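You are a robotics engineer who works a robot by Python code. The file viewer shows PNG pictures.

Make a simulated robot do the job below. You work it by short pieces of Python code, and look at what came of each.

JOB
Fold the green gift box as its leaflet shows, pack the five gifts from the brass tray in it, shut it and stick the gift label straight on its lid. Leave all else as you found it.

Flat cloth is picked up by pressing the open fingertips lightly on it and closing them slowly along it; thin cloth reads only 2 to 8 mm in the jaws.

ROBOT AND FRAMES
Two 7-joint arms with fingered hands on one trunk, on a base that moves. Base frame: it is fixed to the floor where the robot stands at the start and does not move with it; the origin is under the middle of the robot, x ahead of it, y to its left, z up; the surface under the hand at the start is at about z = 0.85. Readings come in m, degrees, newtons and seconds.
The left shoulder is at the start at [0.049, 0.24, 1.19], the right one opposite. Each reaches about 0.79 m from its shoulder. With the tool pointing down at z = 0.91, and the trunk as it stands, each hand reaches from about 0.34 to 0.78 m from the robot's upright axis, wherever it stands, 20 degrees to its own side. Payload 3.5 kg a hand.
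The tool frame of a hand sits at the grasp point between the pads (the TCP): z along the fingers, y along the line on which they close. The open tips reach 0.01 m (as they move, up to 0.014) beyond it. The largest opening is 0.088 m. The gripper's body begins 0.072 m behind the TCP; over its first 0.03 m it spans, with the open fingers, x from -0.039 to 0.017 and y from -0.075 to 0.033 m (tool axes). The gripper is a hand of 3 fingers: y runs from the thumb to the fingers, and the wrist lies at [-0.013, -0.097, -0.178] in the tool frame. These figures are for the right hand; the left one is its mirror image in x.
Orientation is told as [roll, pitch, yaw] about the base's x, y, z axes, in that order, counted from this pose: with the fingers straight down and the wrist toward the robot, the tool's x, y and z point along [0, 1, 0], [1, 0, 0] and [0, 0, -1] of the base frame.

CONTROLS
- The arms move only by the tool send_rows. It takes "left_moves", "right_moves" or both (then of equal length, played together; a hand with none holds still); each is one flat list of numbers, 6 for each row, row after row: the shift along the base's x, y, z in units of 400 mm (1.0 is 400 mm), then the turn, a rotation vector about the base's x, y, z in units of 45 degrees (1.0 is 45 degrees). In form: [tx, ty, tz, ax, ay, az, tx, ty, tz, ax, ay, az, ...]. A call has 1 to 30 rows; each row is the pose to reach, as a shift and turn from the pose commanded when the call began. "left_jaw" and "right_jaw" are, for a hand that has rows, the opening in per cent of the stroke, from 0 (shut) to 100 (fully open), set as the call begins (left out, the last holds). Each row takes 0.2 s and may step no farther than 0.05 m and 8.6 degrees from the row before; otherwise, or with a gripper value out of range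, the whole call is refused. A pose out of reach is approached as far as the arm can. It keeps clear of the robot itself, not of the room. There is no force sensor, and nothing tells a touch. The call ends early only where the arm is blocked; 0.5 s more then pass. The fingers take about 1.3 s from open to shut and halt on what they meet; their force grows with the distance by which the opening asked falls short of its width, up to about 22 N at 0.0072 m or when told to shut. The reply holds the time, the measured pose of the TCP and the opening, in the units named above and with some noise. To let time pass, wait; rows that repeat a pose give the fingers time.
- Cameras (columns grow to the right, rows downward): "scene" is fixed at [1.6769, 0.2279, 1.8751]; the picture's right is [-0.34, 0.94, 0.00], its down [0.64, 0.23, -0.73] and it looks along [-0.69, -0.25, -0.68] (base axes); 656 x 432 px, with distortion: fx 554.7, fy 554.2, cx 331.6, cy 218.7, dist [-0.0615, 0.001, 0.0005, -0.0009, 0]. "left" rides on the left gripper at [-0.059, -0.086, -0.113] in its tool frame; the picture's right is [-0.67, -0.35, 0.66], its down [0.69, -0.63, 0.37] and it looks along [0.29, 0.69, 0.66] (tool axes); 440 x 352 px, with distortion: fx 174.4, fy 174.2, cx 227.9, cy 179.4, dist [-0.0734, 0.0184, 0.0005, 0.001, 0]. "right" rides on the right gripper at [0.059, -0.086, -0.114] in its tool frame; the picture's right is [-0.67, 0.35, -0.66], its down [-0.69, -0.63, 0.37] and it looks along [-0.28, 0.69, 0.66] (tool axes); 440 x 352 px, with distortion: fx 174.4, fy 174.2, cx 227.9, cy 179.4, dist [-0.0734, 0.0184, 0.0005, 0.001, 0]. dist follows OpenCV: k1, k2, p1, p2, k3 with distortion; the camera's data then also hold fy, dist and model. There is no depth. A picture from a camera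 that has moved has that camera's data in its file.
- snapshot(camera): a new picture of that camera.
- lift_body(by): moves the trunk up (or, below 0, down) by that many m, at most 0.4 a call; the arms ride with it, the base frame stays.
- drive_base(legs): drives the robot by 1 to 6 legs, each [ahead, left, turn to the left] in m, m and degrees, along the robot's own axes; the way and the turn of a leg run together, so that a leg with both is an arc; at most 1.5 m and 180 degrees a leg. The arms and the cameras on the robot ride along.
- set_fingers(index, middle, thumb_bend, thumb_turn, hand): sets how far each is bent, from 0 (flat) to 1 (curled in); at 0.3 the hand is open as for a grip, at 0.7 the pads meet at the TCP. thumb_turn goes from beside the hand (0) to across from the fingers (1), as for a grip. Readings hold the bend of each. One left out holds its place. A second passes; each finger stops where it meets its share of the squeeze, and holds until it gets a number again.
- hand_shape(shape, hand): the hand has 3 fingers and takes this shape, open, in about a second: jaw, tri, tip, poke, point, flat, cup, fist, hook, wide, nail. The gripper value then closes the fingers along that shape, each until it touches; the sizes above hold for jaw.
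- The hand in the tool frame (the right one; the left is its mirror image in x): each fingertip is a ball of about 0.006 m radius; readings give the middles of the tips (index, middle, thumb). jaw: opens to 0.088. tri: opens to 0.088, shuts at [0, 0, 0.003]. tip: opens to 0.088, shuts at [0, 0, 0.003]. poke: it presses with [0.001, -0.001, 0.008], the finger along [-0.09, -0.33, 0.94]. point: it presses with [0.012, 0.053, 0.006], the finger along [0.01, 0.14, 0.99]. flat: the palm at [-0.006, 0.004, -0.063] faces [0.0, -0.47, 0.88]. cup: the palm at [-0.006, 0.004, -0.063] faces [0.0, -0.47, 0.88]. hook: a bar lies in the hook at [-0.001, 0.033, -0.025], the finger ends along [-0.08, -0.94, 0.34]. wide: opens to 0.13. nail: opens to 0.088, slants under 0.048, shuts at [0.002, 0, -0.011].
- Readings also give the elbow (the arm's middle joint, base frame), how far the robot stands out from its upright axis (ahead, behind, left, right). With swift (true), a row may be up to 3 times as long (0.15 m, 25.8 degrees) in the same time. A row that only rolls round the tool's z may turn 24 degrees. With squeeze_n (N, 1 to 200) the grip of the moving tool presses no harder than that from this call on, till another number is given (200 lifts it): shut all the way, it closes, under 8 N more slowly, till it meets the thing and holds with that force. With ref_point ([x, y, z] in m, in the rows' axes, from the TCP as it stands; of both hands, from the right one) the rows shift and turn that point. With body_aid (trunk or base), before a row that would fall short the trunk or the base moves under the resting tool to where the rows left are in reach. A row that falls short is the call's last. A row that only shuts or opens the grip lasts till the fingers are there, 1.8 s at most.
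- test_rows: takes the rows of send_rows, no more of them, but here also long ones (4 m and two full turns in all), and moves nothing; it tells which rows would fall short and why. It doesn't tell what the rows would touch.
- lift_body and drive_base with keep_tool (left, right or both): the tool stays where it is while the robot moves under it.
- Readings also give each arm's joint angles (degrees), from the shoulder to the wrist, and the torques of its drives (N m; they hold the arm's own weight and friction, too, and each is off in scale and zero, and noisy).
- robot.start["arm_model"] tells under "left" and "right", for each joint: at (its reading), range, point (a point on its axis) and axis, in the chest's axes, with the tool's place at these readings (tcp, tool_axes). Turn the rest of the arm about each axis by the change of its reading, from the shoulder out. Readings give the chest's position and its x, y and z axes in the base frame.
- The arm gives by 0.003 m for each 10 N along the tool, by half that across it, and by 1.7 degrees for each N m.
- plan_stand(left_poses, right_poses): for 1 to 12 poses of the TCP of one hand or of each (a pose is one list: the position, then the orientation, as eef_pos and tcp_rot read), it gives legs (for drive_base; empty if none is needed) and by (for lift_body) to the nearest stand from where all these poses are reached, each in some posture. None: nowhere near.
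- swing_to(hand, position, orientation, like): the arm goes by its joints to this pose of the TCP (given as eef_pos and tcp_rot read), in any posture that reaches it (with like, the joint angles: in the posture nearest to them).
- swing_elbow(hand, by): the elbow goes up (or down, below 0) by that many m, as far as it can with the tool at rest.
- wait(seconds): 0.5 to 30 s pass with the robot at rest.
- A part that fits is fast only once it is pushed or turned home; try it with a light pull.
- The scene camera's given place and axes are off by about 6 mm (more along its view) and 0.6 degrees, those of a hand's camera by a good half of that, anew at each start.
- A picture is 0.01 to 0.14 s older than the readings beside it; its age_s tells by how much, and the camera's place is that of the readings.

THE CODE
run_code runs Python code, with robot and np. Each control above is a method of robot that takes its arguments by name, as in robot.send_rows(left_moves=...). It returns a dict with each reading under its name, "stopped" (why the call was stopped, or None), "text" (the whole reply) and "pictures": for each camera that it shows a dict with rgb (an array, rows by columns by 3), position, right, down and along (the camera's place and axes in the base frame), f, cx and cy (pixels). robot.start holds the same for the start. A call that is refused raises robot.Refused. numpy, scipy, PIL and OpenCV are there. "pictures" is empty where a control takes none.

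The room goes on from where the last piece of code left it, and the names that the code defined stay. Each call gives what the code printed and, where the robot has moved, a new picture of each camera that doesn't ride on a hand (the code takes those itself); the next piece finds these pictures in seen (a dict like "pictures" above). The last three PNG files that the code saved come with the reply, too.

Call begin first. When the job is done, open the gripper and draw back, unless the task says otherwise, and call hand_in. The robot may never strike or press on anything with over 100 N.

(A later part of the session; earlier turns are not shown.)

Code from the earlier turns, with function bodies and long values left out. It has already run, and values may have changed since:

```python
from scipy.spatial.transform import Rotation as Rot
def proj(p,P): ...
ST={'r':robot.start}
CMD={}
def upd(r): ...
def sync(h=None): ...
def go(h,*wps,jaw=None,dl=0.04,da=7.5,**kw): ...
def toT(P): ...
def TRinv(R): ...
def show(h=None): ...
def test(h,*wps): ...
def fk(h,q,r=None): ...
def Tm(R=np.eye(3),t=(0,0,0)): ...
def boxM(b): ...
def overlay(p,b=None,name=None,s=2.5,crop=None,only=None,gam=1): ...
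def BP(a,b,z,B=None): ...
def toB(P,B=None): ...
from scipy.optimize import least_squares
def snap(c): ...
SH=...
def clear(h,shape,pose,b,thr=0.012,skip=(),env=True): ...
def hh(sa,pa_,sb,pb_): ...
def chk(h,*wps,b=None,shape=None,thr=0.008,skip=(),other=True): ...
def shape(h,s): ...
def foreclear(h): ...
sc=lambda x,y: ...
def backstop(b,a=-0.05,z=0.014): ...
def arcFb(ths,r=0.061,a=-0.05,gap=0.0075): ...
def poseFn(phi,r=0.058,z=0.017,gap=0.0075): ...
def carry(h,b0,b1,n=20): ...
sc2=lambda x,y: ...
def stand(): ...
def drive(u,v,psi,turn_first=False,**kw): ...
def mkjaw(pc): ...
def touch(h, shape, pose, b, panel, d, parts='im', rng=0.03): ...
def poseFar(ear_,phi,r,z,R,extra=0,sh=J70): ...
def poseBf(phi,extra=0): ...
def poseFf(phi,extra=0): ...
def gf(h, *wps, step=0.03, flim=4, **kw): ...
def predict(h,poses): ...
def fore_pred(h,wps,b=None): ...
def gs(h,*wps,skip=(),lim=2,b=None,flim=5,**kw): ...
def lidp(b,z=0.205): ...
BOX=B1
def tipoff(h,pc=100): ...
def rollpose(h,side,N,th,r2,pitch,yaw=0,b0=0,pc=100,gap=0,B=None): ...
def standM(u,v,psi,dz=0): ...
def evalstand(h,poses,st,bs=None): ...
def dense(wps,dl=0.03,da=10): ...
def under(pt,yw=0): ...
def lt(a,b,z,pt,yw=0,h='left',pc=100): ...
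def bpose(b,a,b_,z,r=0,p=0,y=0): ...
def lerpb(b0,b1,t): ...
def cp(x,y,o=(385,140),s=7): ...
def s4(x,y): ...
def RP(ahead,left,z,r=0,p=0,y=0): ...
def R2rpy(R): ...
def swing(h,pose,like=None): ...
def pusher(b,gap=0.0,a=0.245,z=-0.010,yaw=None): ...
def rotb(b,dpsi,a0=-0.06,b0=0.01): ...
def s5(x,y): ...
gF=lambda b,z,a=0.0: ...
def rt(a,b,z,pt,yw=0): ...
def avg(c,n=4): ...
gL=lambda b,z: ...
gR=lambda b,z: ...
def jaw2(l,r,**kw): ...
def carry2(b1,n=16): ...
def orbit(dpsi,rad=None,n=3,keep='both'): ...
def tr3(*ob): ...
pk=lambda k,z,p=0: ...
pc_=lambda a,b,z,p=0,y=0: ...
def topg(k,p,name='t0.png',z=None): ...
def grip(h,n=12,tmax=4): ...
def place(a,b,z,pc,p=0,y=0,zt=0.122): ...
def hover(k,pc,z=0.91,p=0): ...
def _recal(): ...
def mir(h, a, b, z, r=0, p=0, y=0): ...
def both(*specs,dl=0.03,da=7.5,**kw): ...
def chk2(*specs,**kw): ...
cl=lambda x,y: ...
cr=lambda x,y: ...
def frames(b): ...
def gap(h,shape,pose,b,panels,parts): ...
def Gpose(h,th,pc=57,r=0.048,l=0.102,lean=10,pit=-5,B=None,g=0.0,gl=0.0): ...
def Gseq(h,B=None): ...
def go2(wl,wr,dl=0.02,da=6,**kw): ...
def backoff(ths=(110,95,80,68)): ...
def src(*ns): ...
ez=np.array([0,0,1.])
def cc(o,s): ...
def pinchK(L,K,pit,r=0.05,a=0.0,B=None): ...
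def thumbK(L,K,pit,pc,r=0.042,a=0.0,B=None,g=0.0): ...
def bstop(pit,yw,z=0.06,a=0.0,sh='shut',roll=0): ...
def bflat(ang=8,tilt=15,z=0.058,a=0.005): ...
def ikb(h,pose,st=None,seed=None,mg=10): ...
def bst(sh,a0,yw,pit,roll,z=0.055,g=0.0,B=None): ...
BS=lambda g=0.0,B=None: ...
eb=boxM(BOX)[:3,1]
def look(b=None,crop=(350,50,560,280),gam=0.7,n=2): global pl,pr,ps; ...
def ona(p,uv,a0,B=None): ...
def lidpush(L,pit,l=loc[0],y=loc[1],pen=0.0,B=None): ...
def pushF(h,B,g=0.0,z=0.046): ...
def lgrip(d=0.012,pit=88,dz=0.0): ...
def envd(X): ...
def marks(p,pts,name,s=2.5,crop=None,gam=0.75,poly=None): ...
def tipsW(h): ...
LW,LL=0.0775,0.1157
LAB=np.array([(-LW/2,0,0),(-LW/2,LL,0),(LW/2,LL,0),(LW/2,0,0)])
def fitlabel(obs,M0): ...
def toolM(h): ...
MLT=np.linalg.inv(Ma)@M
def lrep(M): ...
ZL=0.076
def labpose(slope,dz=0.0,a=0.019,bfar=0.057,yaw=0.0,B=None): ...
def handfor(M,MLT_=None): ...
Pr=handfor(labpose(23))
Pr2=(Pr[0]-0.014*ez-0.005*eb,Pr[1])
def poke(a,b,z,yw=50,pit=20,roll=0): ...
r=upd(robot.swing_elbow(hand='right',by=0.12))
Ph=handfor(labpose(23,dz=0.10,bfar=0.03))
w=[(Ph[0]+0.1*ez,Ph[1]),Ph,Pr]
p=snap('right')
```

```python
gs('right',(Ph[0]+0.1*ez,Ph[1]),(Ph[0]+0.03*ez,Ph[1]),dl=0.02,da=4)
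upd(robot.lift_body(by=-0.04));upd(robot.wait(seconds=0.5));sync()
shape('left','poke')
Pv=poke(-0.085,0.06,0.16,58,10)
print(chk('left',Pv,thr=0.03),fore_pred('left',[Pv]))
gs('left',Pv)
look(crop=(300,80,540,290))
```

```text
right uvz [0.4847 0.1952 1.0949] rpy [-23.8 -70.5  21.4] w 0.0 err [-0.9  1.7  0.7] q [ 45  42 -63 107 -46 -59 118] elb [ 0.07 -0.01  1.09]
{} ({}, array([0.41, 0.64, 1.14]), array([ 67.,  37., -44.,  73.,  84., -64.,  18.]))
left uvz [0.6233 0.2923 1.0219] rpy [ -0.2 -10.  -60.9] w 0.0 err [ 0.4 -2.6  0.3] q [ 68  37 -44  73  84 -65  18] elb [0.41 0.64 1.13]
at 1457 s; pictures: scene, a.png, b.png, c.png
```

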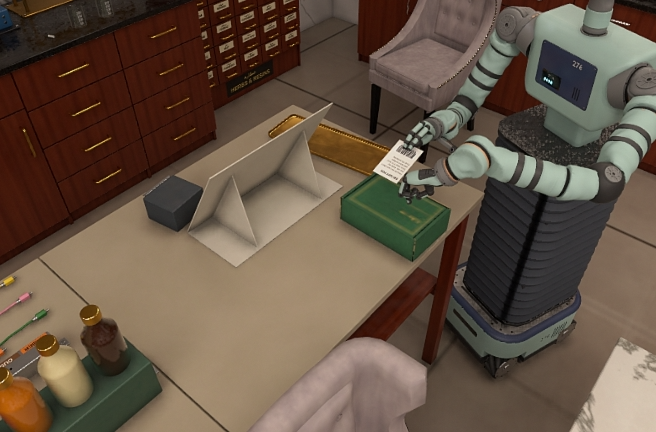

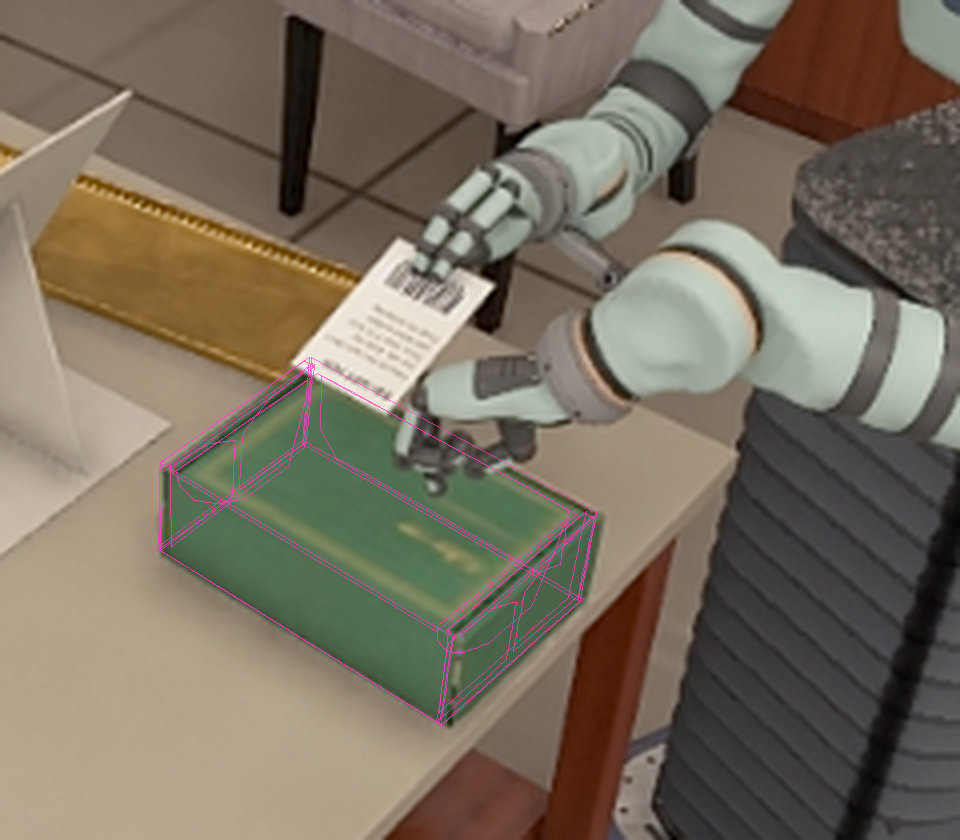

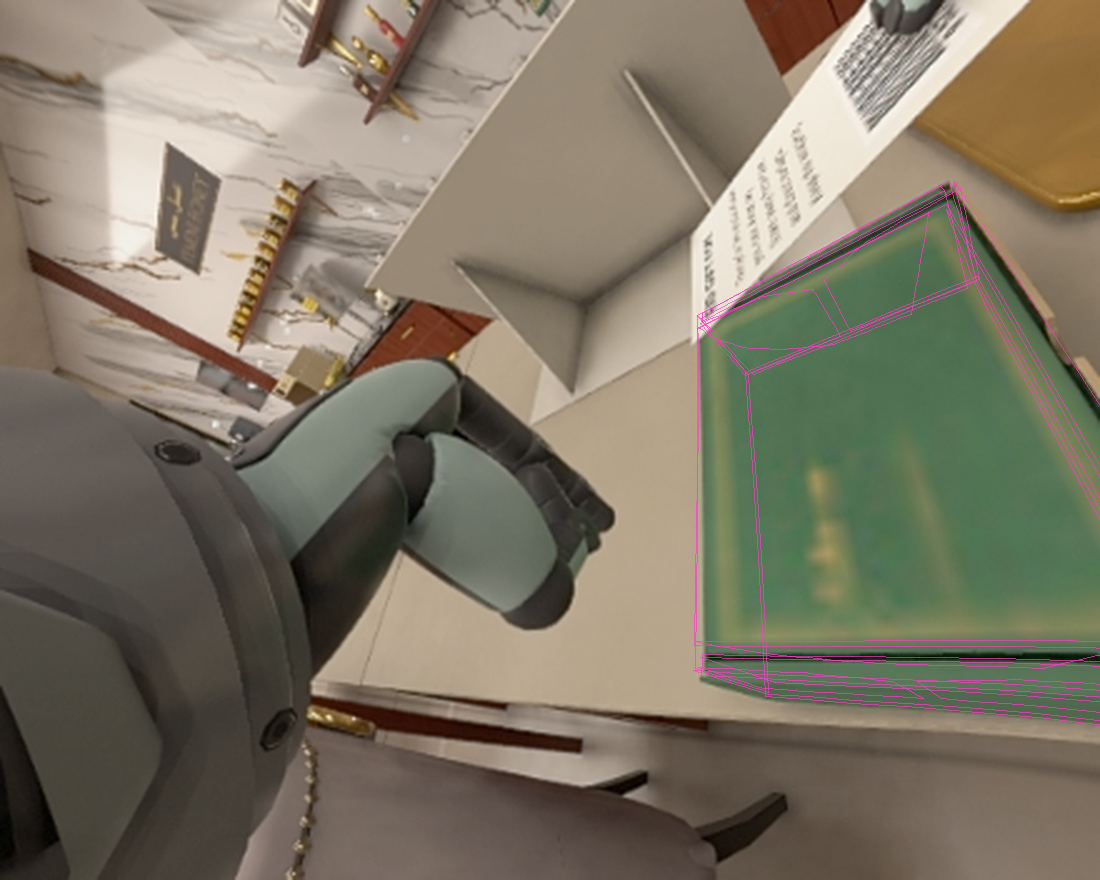

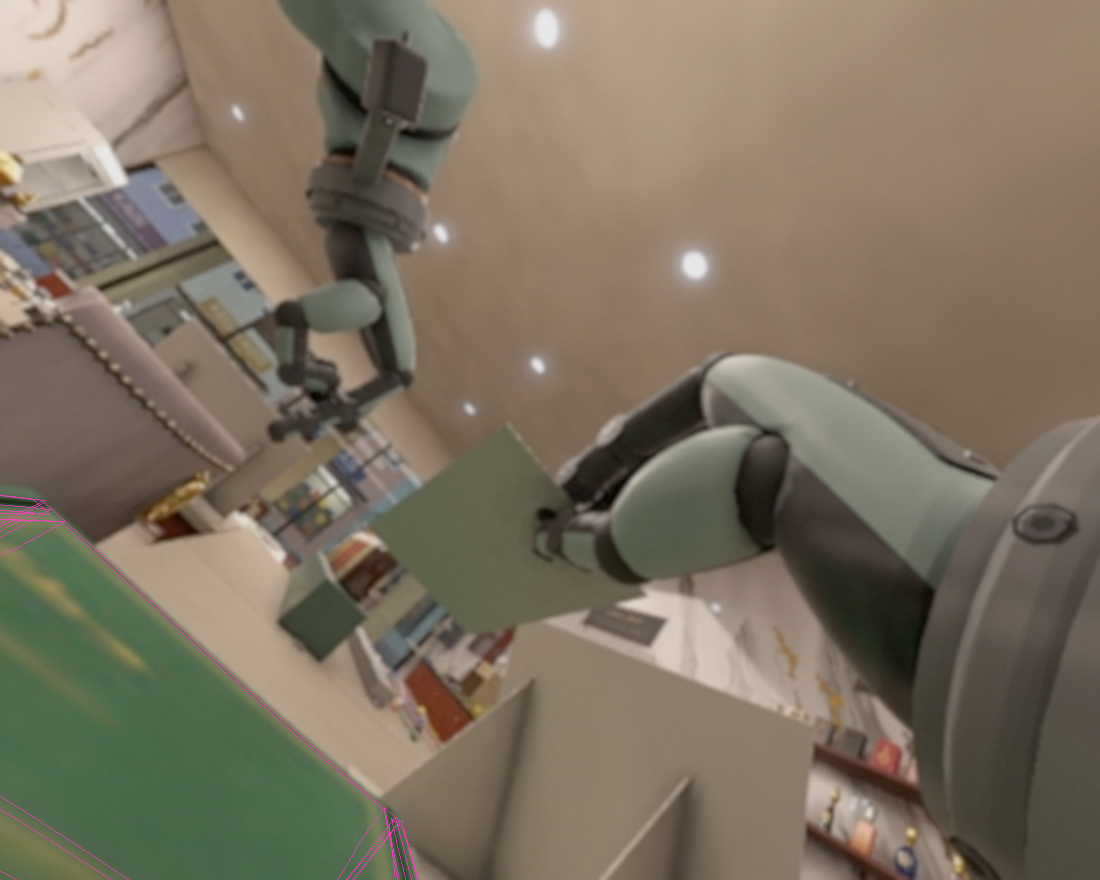

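```python
BOX.update(u=0.556,v=0.213)
gs('right',handfor(labpose(23,dz=0.05,bfar=0.055)),handfor(labpose(23,dz=0.02)),dl=0.012)
Pv=poke(-0.10,0.035,0.16,70,5)
gs('left',Pv)
upd(robot.wait(seconds=0.5))
pl=snap('left');ps=avg('scene',3);pr=snap('right');Mr=toolM('right')
overlay(pl,None,'b.png',s=5,crop=(230,30,440,300),gam=0.8);overlay(ps,None,'a.png',s=9,crop=(332,155,460,265),gam=0.8);overlay(pr,None,'c.png',s=3.5,crop=(0,140,300,352),gam=0.6);
```

```text
right uvz [0.5124 0.1967 0.983 ] rpy [-22.5 -70.3  20.5] w 0.0 err [ 1.7  1.5 -1.2] q [ 15  -8  -8  91 -63  13  46] elb [0.03 0.22 0.92]
left uvz [0.5979 0.3108 1.0218] rpy [  0.1  -5.  -73. ] w 0.0 err [ 0.4 -3.  -0. ] q [ 68  39 -44  74  97 -73   7] elb [0.41 0.65 1.14]
at 1461 s; pictures: scene, b.png, a.png, c.png
```

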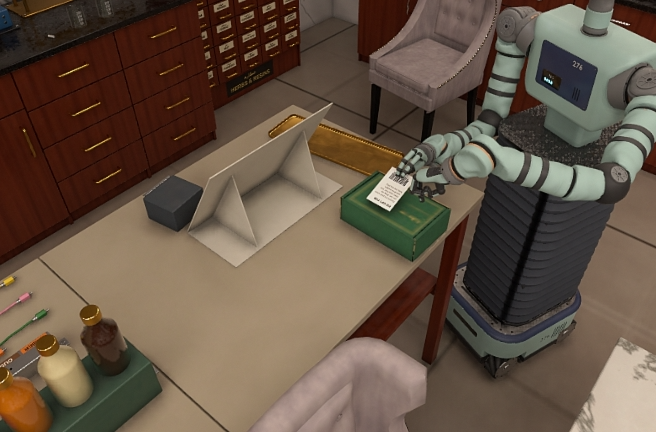

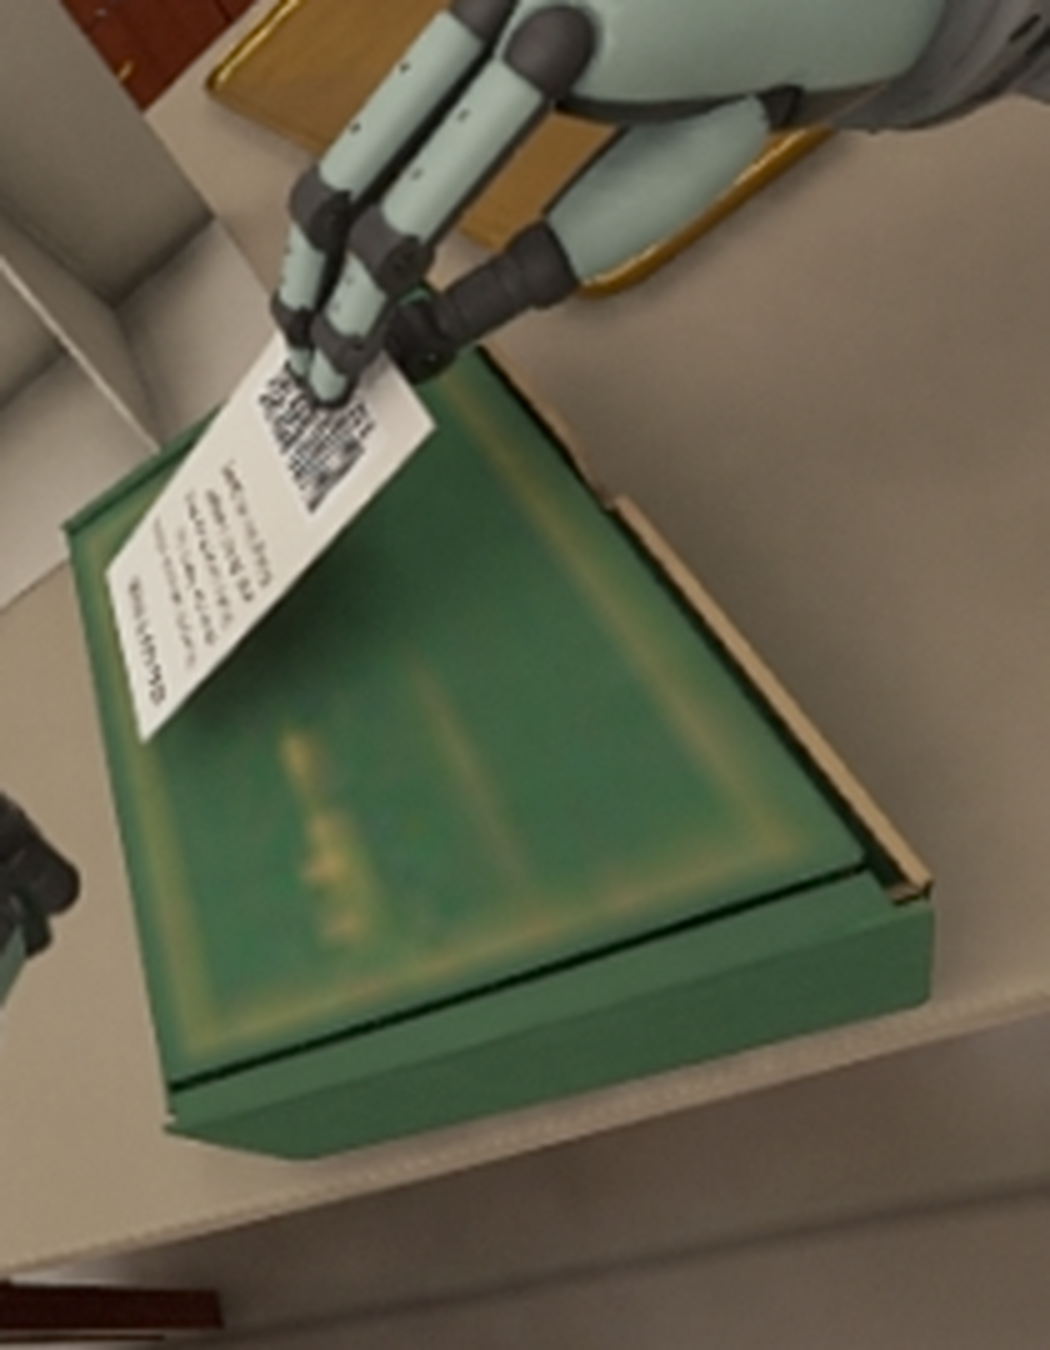

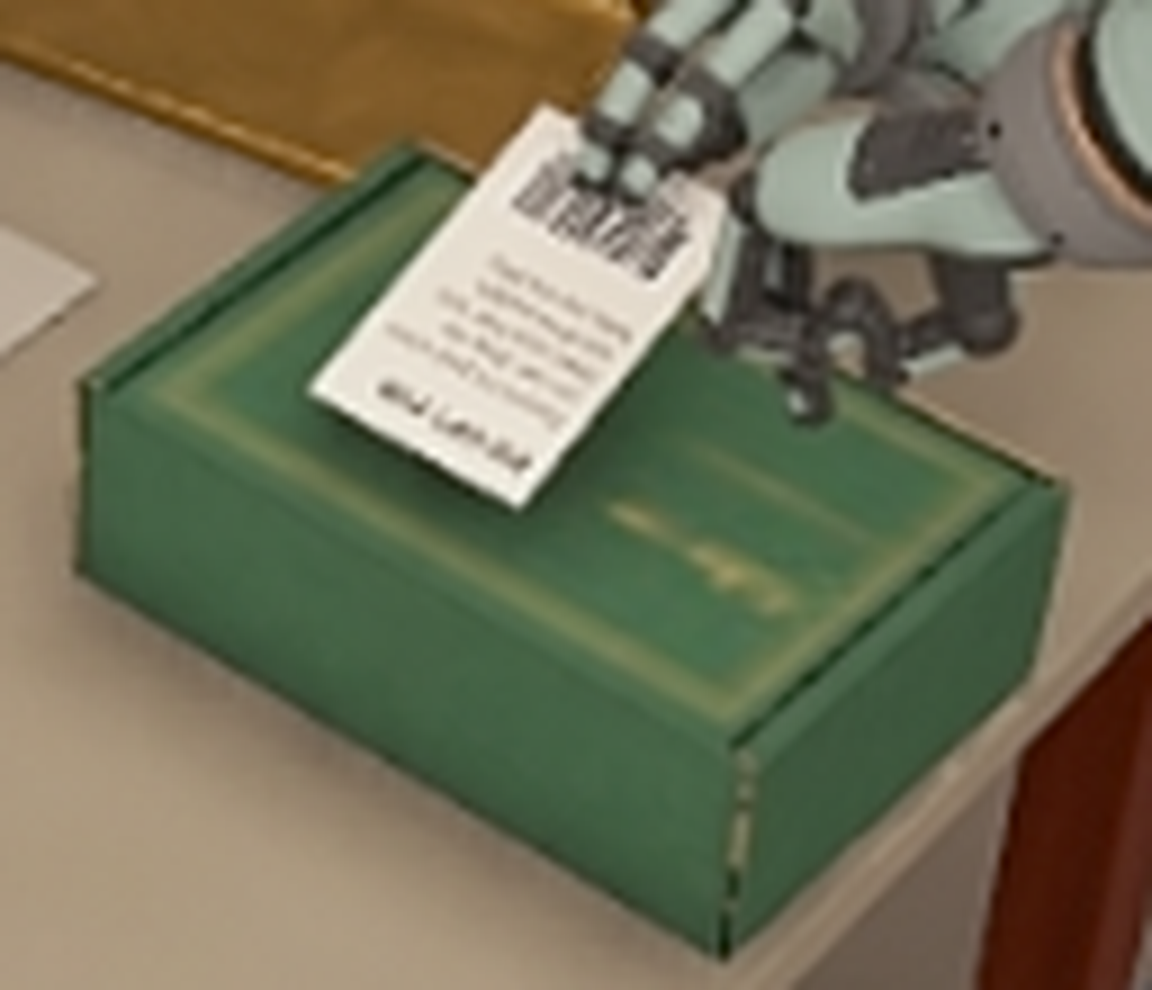

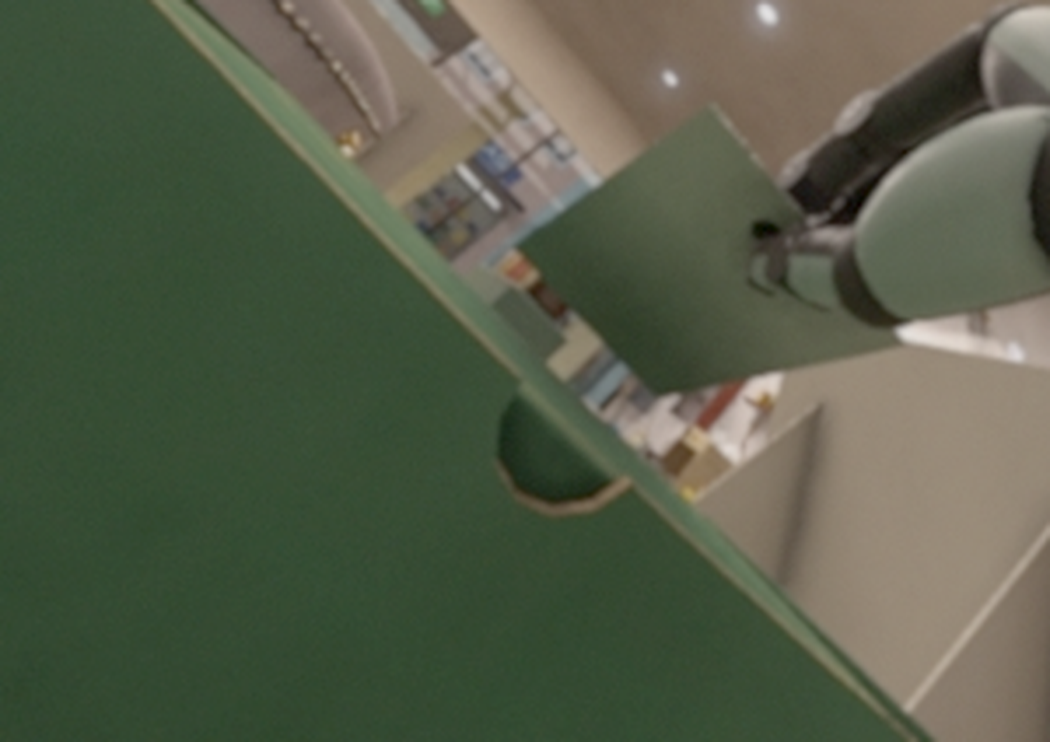

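```python
l5=cc((230,30),5);s9=cc((332,155),9);r35=cc((0,140),3.5)
oL=[((-0.109,0.0805,0.0775),l5(168,1083)),((-0.109,-0.0735,0.075),l5(864,858)),((0.119,0.0805,0.0765),l5(62,527)),((-0.118,-0.082,0.0765),l5(931,885)),((-0.1195,0.079,-0.003),l5(305,1160)),((-0.1195,-0.080,-0.003),l5(930,1000))]
oS=[((0.119,0.0805,0.0765),s9(82,382)),((-0.1195,0.079,0.0765),s9(752,758)),((-0.1195,-0.081,0.0765),s9(1070,486)),((0.119,-0.081,0.0765),s9(405,142)),((0.119,0.080,-0.003),s9(78,570)),((-0.1195,0.080,-0.003),s9(725,962)),((-0.1195,-0.080,-0.003),s9(1030,672))]
def fitB(pairs):
    def mk(x): return dict(BOX,u=BOX['u']+x[0],v=BOX['v']+x[1],yaw=BOX['yaw']+x[2])
    f=lambda x:np.concatenate([proj(p,BP(*X,mk(x)))-(np.array(uv)-0.5) for p,o in pairs for X,uv in o])
    r=least_squares(f,np.zeros(3),x_scale=[1e-3,1e-3,1]);b=mk(r.x);print(round(b['u'],4),round(b['v'],4),round(b['yaw'],2),r.fun.round(1));return b
fitB([(pl,oL)]);fitB([(ps,oS)]);b=fitB([(pl,oL),(ps,oS)])
BOX.update(u=float(b['u']),v=float(b['v']),yaw=float(b['yaw']))
def tie(p,o):
    def mk(x):
        Rm=Rot.from_rotvec(x[3:]).as_matrix();q=dict(p);q['position']=np.array(p['position'])+x[:3]
        for k in ('right','down','along'):q[k]=Rm@np.array(p[k])
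        return q
    f=lambda x:np.concatenate([proj(mk(x),BP(*X))-(np.array(uv)-0.5) for X,uv in o]+[x[:3]/0.004*0.5,x[3:]/0.01*0.5])
    r=least_squares(f,np.zeros(6),x_scale=1e-3);print('tie',(r.x*1000).round(1),r.fun[:-6].round(1));return mk(r.x)
pl2=tie(pl,oL);ps2=tie(ps,oS)
def lrepB(M):
    R=boxM(BOX)[:3,:3].T@M[:3,:3];c=[toB(M[:3,:3]@x+M[:3,3]).round(4).tolist() for x in LAB]
    print('BL,TL,TR,BR',c,'yaw',np.degrees(np.arctan2(-R[0,1],R[1,1])).round(1),'faredge yaw',np.degrees(np.arctan2(R[1,0],R[0,0])).round(1),'slope',-np.degrees(np.arcsin(R[2,1])).round(1),'roll',np.degrees(np.arcsin(R[2,0])).round(1))
oo=[(pl2,0,l5(437,428)),(pl2,1,l5(146,744)),(pl2,2,l5(105,571)),(ps2,1,s9(520,513)),(ps2,2,s9(308,392)),(ps2,3,s9(543,101))]
M,r_=fitlabel(oo,Mr@MLT);print(r_);lrepB(M)
M3,r_=fitlabel([(pr,0,r35(714,103)),(pr,1,r35(515,246)),(pr,2,r35(658,395)),(pr,3,r35(900,345))],Mr@MLT);print(r_);lrepB(M3);lrepB(Mr@MLT)
```

```text
0.5558 0.2114 267.73 [-4.5  0.  -2.2 -0.2 -0.8  0.3  3.3 -0.8 -0.6 -0.3  0.9  0.1]
0.5573 0.2135 268.31 [-0.5  0.2 -0.1  0.6  0.2 -1.8  1.4 -1.2 -0.3  1.4 -0.7  0.5  0.1 -0.1]
0.5562 0.2118 267.97 [-4.5  0.6 -2.2 -0.1 -1.1  0.8  3.4 -0.8 -0.4  0.2  1.   0.1 -0.7 -0.5 -0.8  0.1 -0.1 -2.1  1.4 -1.7 -0.5  0.7 -1.3  0.  -0.2 -0.4]
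tie [ 2.  -0.3  7.5  8.7  4.1  0.7] [-1.6 -0.1 -2.3  0.6  0.5  1.3  2.7 -0.2  1.  -1.  -0.5 -0.4]
tie [ 4.2 -2.7  0.6  0.2  2.3 -1.7] [-0.3  0.1 -0.4  0.6  0.1 -1.6  1.7 -1.  -0.1  1.3 -0.9  0.4 -0.   0.1]
[ 0.2  0.2 -0.2  0.8  0.7  0.7 -0.3 -1.1 -0.6 -0.9 -0.6 -0.9]
BL,TL,TR,BR [[-0.0204, -0.0519, 0.1404], [-0.0205, 0.0547, 0.0956], [0.057, 0.0546, 0.095], [0.0571, -0.0521, 0.1398]] yaw 0.1 faredge yaw -0.1 slope 22.8 roll -0.5
[-0.4  0.6  0.3 -0.8 -0.4  0.6  0.5 -0.5]
BL,TL,TR,BR [[-0.0196, -0.047, 0.1403], [-0.0199, 0.0603, 0.0971], [0.0576, 0.0598, 0.0955], [0.0578, -0.0475, 0.1387]] yaw 0.1 faredge yaw -0.4 slope 21.9 roll -1.2
BL,TL,TR,BR [[-0.0233, -0.048, 0.1402], [-0.0222, 0.0584, 0.0947], [0.0553, 0.0574, 0.0943], [0.0542, -0.049, 0.1398]] yaw -0.6 faredge yaw -0.7 slope 23.2 roll -0.3
at 1461 s; pictures: none, as the robot has not moved
```

```python
p_,Rt,pts,axs=fk('right',np.array(ST['r']['right_joint angles']));print(np.array([toT(x) for x in pts]).round(3),toT(p_).round(3))
r=upd(robot.swing_elbow(hand='right',by=0.10));print(r['stopped']);upd(robot.wait(seconds=0.5));show('right')
p_,Rt,pts,axs=fk('right',np.array(ST['r']['right_joint angles']));print(np.array([toT(x) for x in pts]).round(3),toT(p_).round(3))
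ps=snap('scene');overlay(ps,None,'a.png',s=5,crop=(330,60,560,270),gam=0.7);
```

```text
[[-0.042  0.267  1.208]
 [-0.061  0.202  1.208]
 [-0.043  0.209  1.12 ]
 [ 0.027  0.219  0.919]
 [ 0.122  0.209  0.911]
 [ 0.31   0.182  0.952]
 [ 0.362  0.183  0.969]] [0.51  0.196 0.986]
None
right uvz [0.5122 0.1963 0.983 ] rpy [-22.5 -70.3  20.4] w 0.0 err [ 1.6  1.2 -1.2] q [ 19   8 -23  92  50  12 -53] elb [0.03 0.15 0.92]
[[-0.042  0.267  1.208]
 [-0.059  0.201  1.209]
 [-0.042  0.184  1.122]
 [ 0.026  0.146  0.924]
 [ 0.121  0.154  0.914]
 [ 0.31   0.182  0.951]
 [ 0.362  0.183  0.969]] [0.51  0.196 0.986]
at 1463 s; pictures: scene, a.png
```

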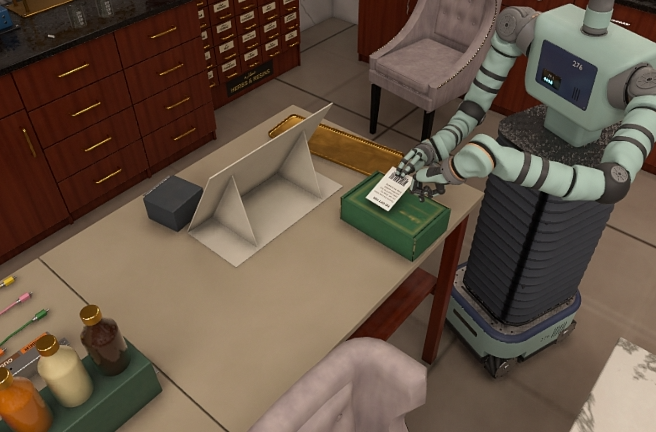

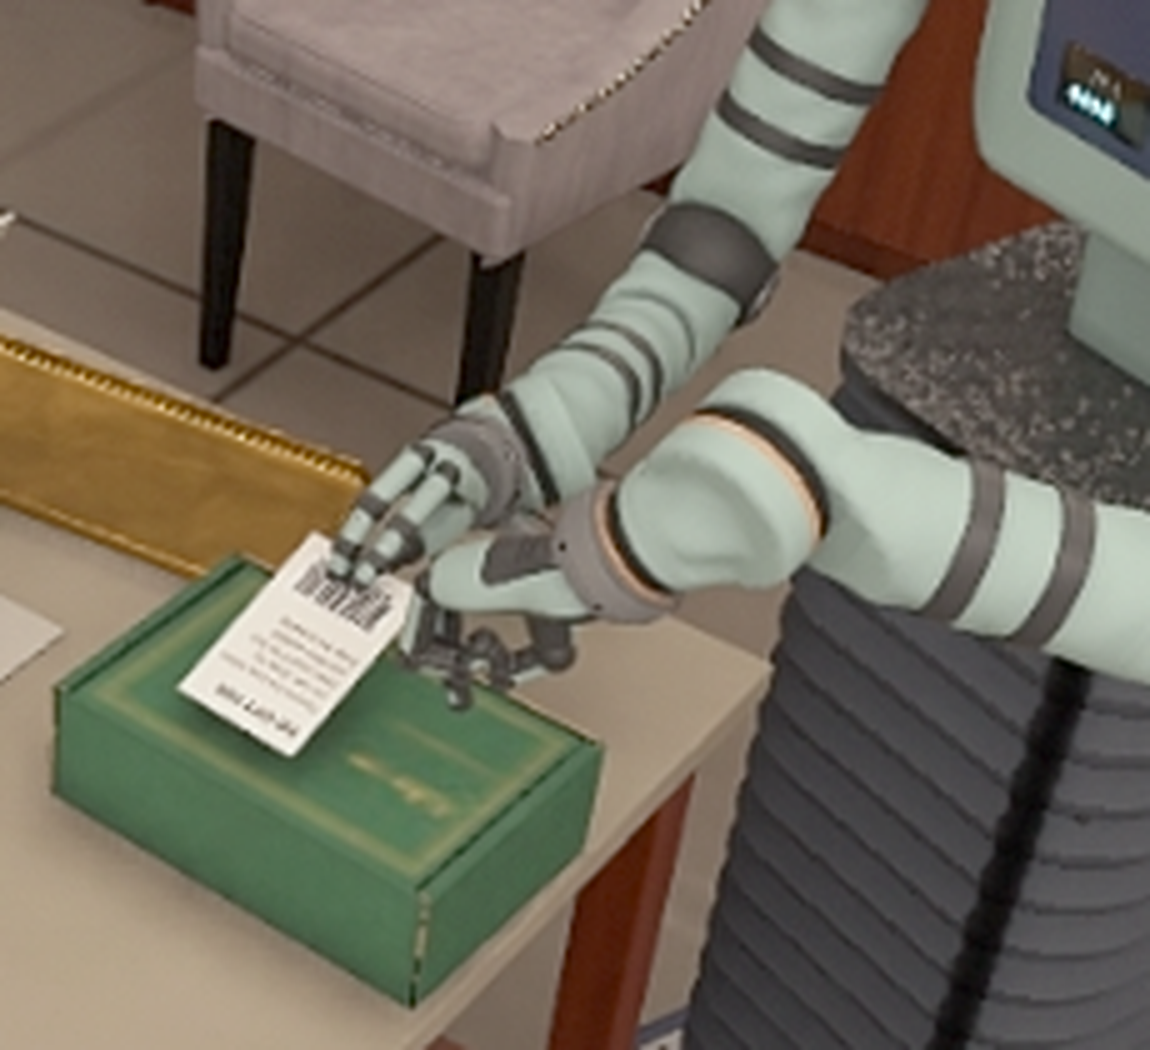

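```python
eb=boxM(BOX)[:3,1];ea=boxM(BOX)[:3,0]
Mfix=M.copy();Mfix[:3,3]+=0.002*eb
MLT=np.linalg.inv(Tm(CMD['right'][1],CMD['right'][0]))@Mfix   # against the commanded pose
ZL=0.077
Pa=handfor(labpose(29,dz=0.004))
print(clear('right','shut',Pa,BOX,0.04),toB(Pa[0]).round(4))
go('right',Pa,dl=0.004,da=1.5)
upd(robot.wait(seconds=0.5))
def labshot():
    global pl,ps,pr,Mr
    pl=snap('left');ps=avg('scene',2);pr=snap('right');Mr=toolM('right')
def labshow(M,cl=(230,30,440,300)):
    poly=[M[:3,:3]@x+M[:3,3] for x in LAB]
    marks(pl,[],'b.png',s=4,crop=cl,gam=0.8,poly=poly);marks(ps,[],'a.png',s=8,crop=(332,150,470,265),gam=0.8,poly=poly);marks(pr,[],'c.png',s=3.5,crop=(0,140,300,352),gam=0.6,poly=poly)
labshot();labshow(labpose(29,dz=0.004))
```

```text
[('t', 'F', 37)] [ 0.0189 -0.0402  0.1277]
right uvz [0.5157 0.1939 0.9789] rpy [-17.9 -64.3  16.3] w 0.0 err [ 0.3 -0.3 -1.8] q [ 17  -2 -14  94  52  -6 -54] elb [0.03 0.19 0.92]
at 1465 s; pictures: scene, b.png, a.png, c.png
```

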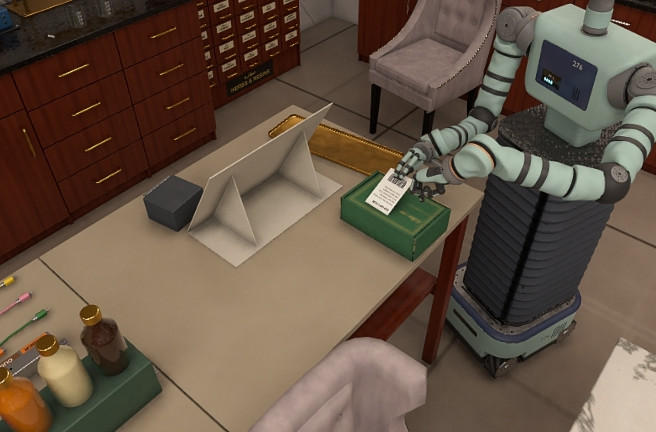

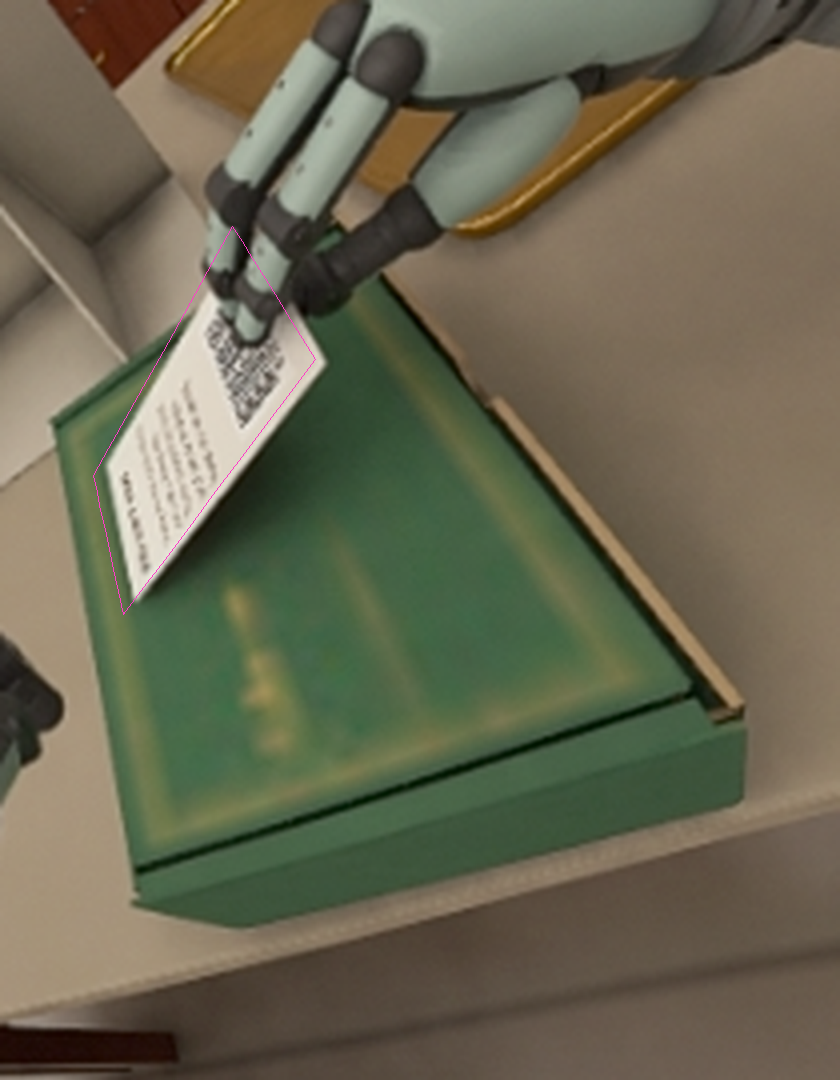

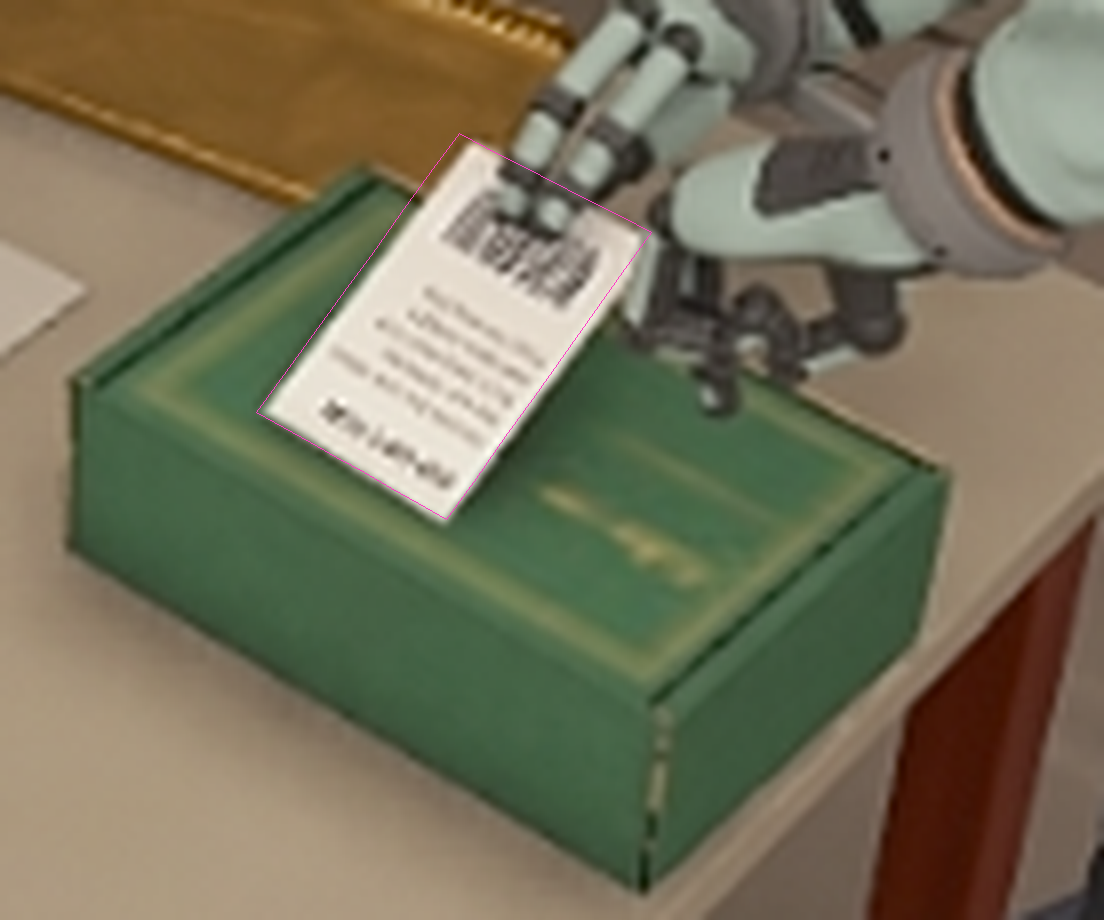

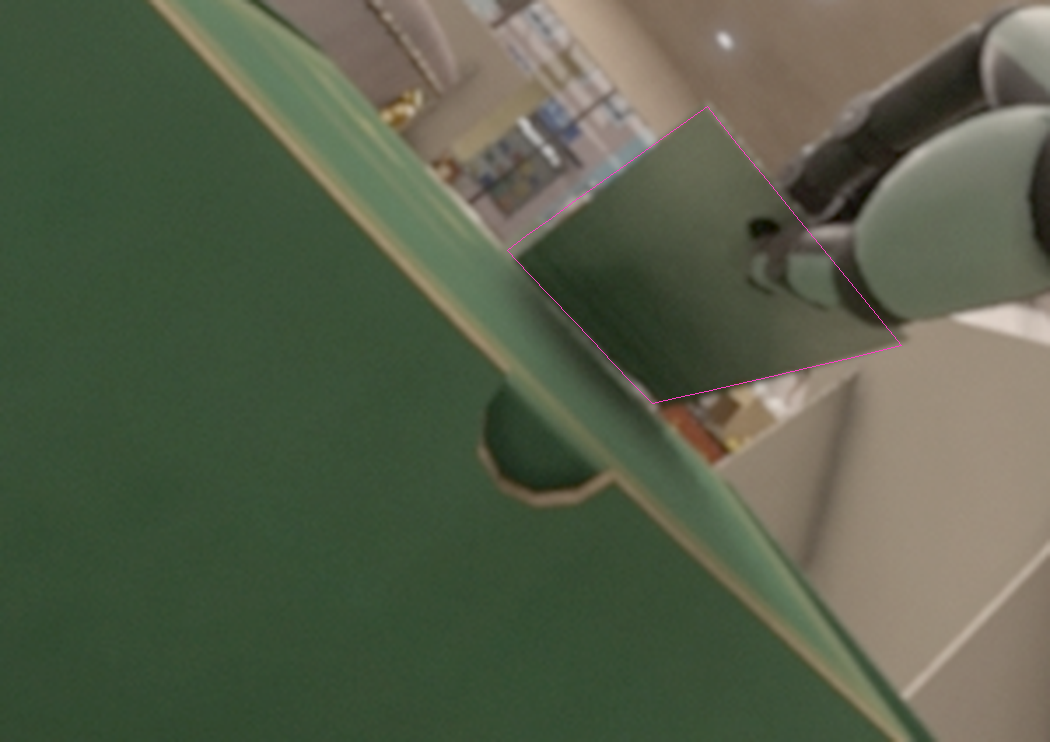

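```python
cpin=np.array([0,0.011,0,1.])
def lowered(slope,dz=0.0,bfar=0.058):
    M0=labpose(29,dz=0,bfar=bfar);P0=handfor(M0);M1=labpose(slope,dz=dz,bfar=bfar)
    return (P0[0]+(M1@cpin-M0@cpin)[:3],P0[1])
print(clear('right','shut',lowered(17),BOX,0.04))
go('right',lowered(29),lowered(26),lowered(22),dl=0.002)
upd(robot.wait(seconds=0.5))
labshot();labshow(labpose(22,bfar=0.058))
```

```text
[('i', 'F', 36), ('i', 'L', 20), ('i', 'K', 32), ('m', 'F', 39), ('m', 'L', 25), ('m', 'K', 35), ('t', 'F', 14), ('t', 'L', 18), ('t', 'K', 18)]
right uvz [0.5116 0.1943 0.9639] rpy [-18.  -64.4  16.5] w 0.0 err [ 0.7 -0.2 -1.2] q [ 17   2 -17  92  52   0 -54] elb [0.02 0.17 0.92]
at 1468 s; pictures: scene, b.png, a.png, c.png
```

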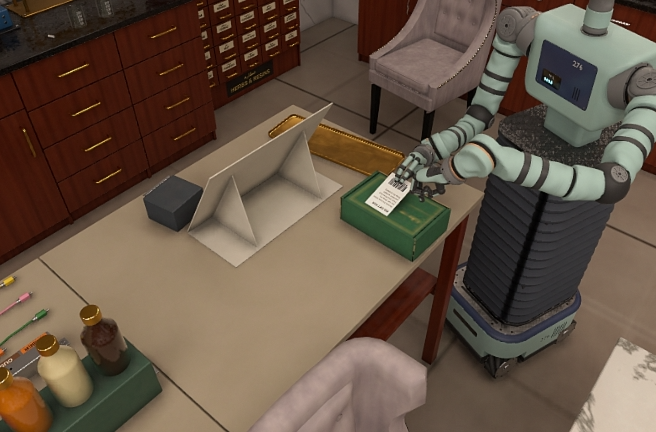

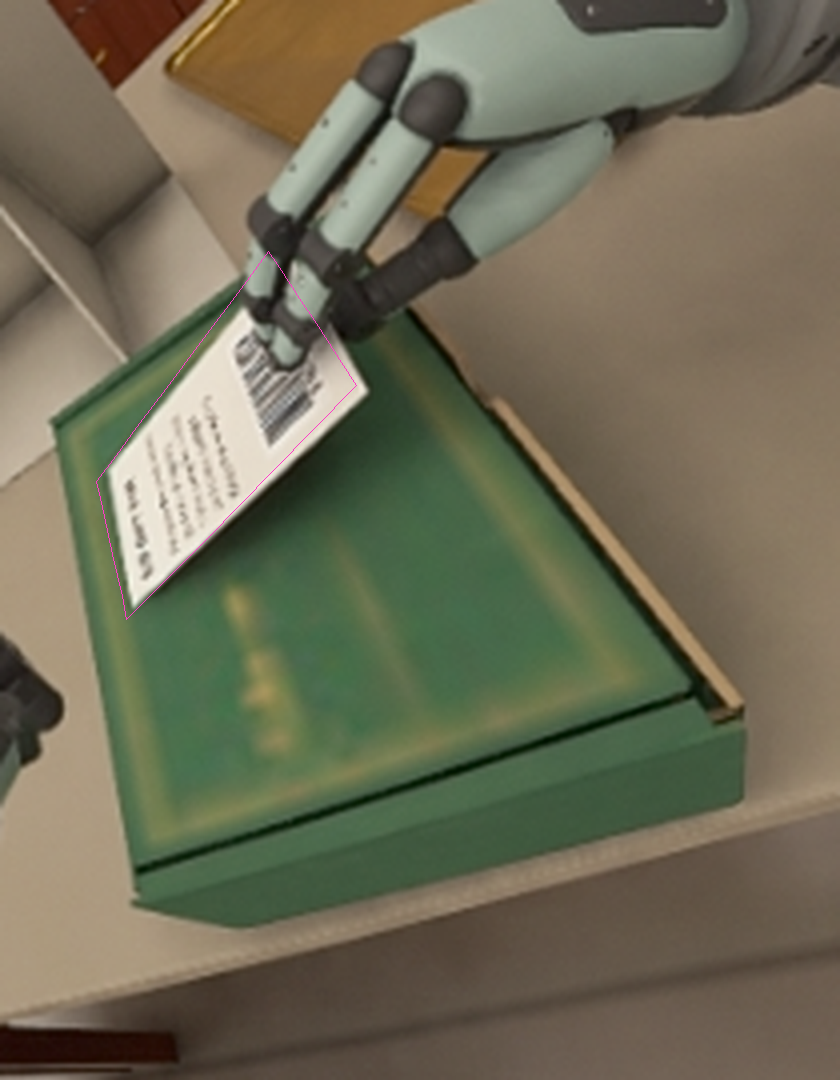

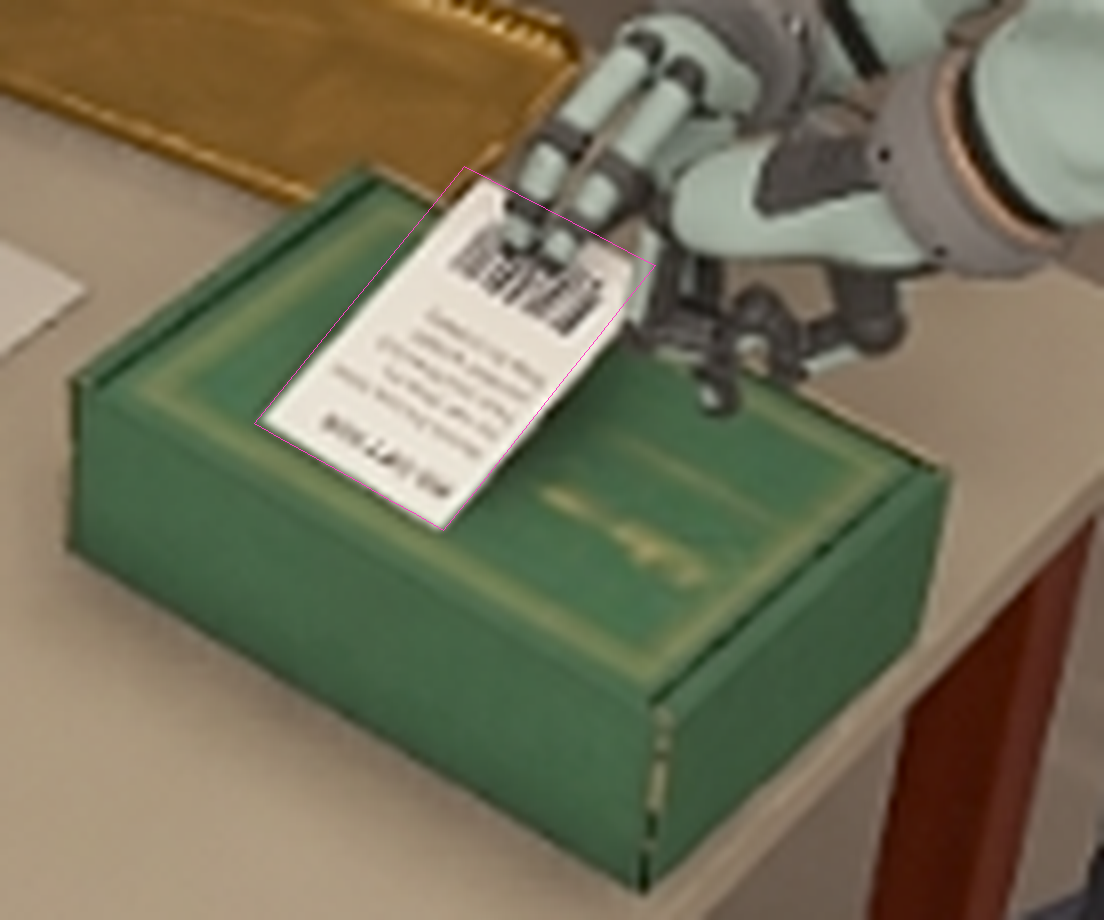

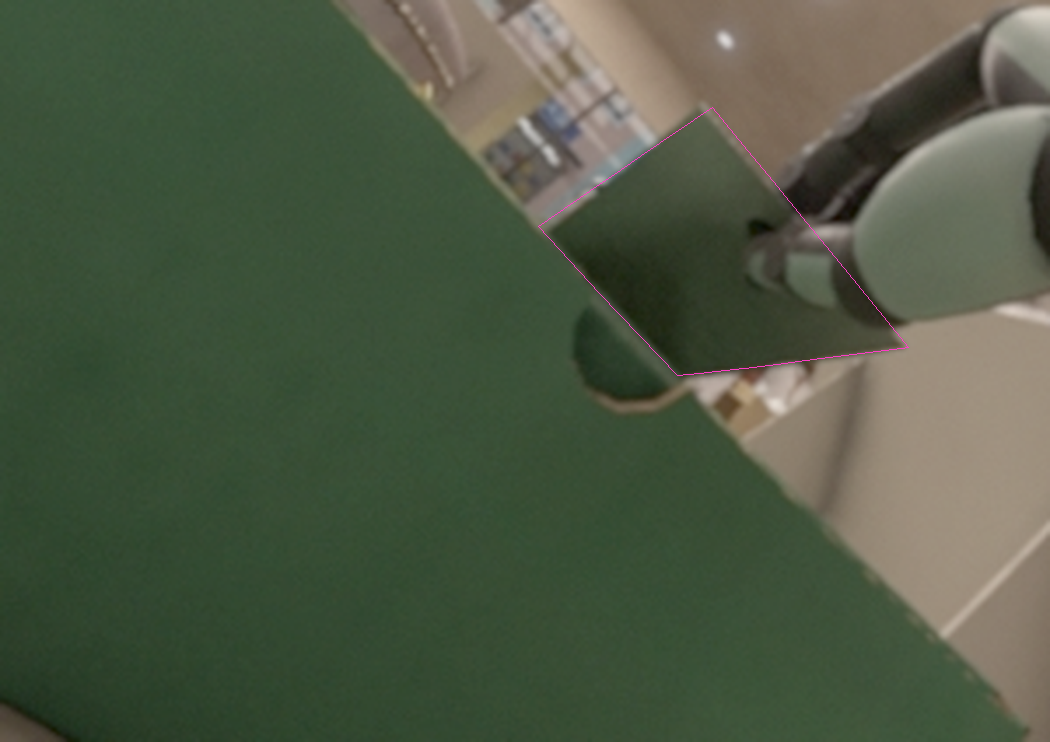

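```python
P=lowered(16);P=(P[0]+0.0012*ea,Rot.from_rotvec(ez*np.radians(0.7)).as_matrix()@P[1])
print(clear('right','shut',P,BOX,0.03))
go('right',P,dl=0.002)
upd(robot.wait(seconds=0.5))
labshot()
p_,Rt,pts,axs=fk('right',np.array(ST['r']['right_joint angles']));print(np.array([toT(x) for x in pts[3:]]).round(3))
overlay(pl,None,'b.png',s=5,crop=(230,30,440,300),gam=0.8);overlay(ps,None,'a.png',s=9,crop=(332,155,460,265),gam=0.8);
```

```text
[('i', 'L', 19), ('m', 'L', 23), ('t', 'F', 13), ('t', 'L', 16), ('t', 'K', 16)]
right uvz [0.5095 0.1941 0.9539] rpy [-18.4 -64.   17.3] w 0.0 err [ 2.2  0.8 -0.9] q [ 17   4 -19  92  52   2 -53] elb [0.02 0.17 0.92]
[[0.019 0.164 0.919]
 [0.114 0.166 0.909]
 [0.305 0.178 0.946]
 [0.358 0.18  0.957]]
at 1470 s; pictures: scene, b.png, a.png
```

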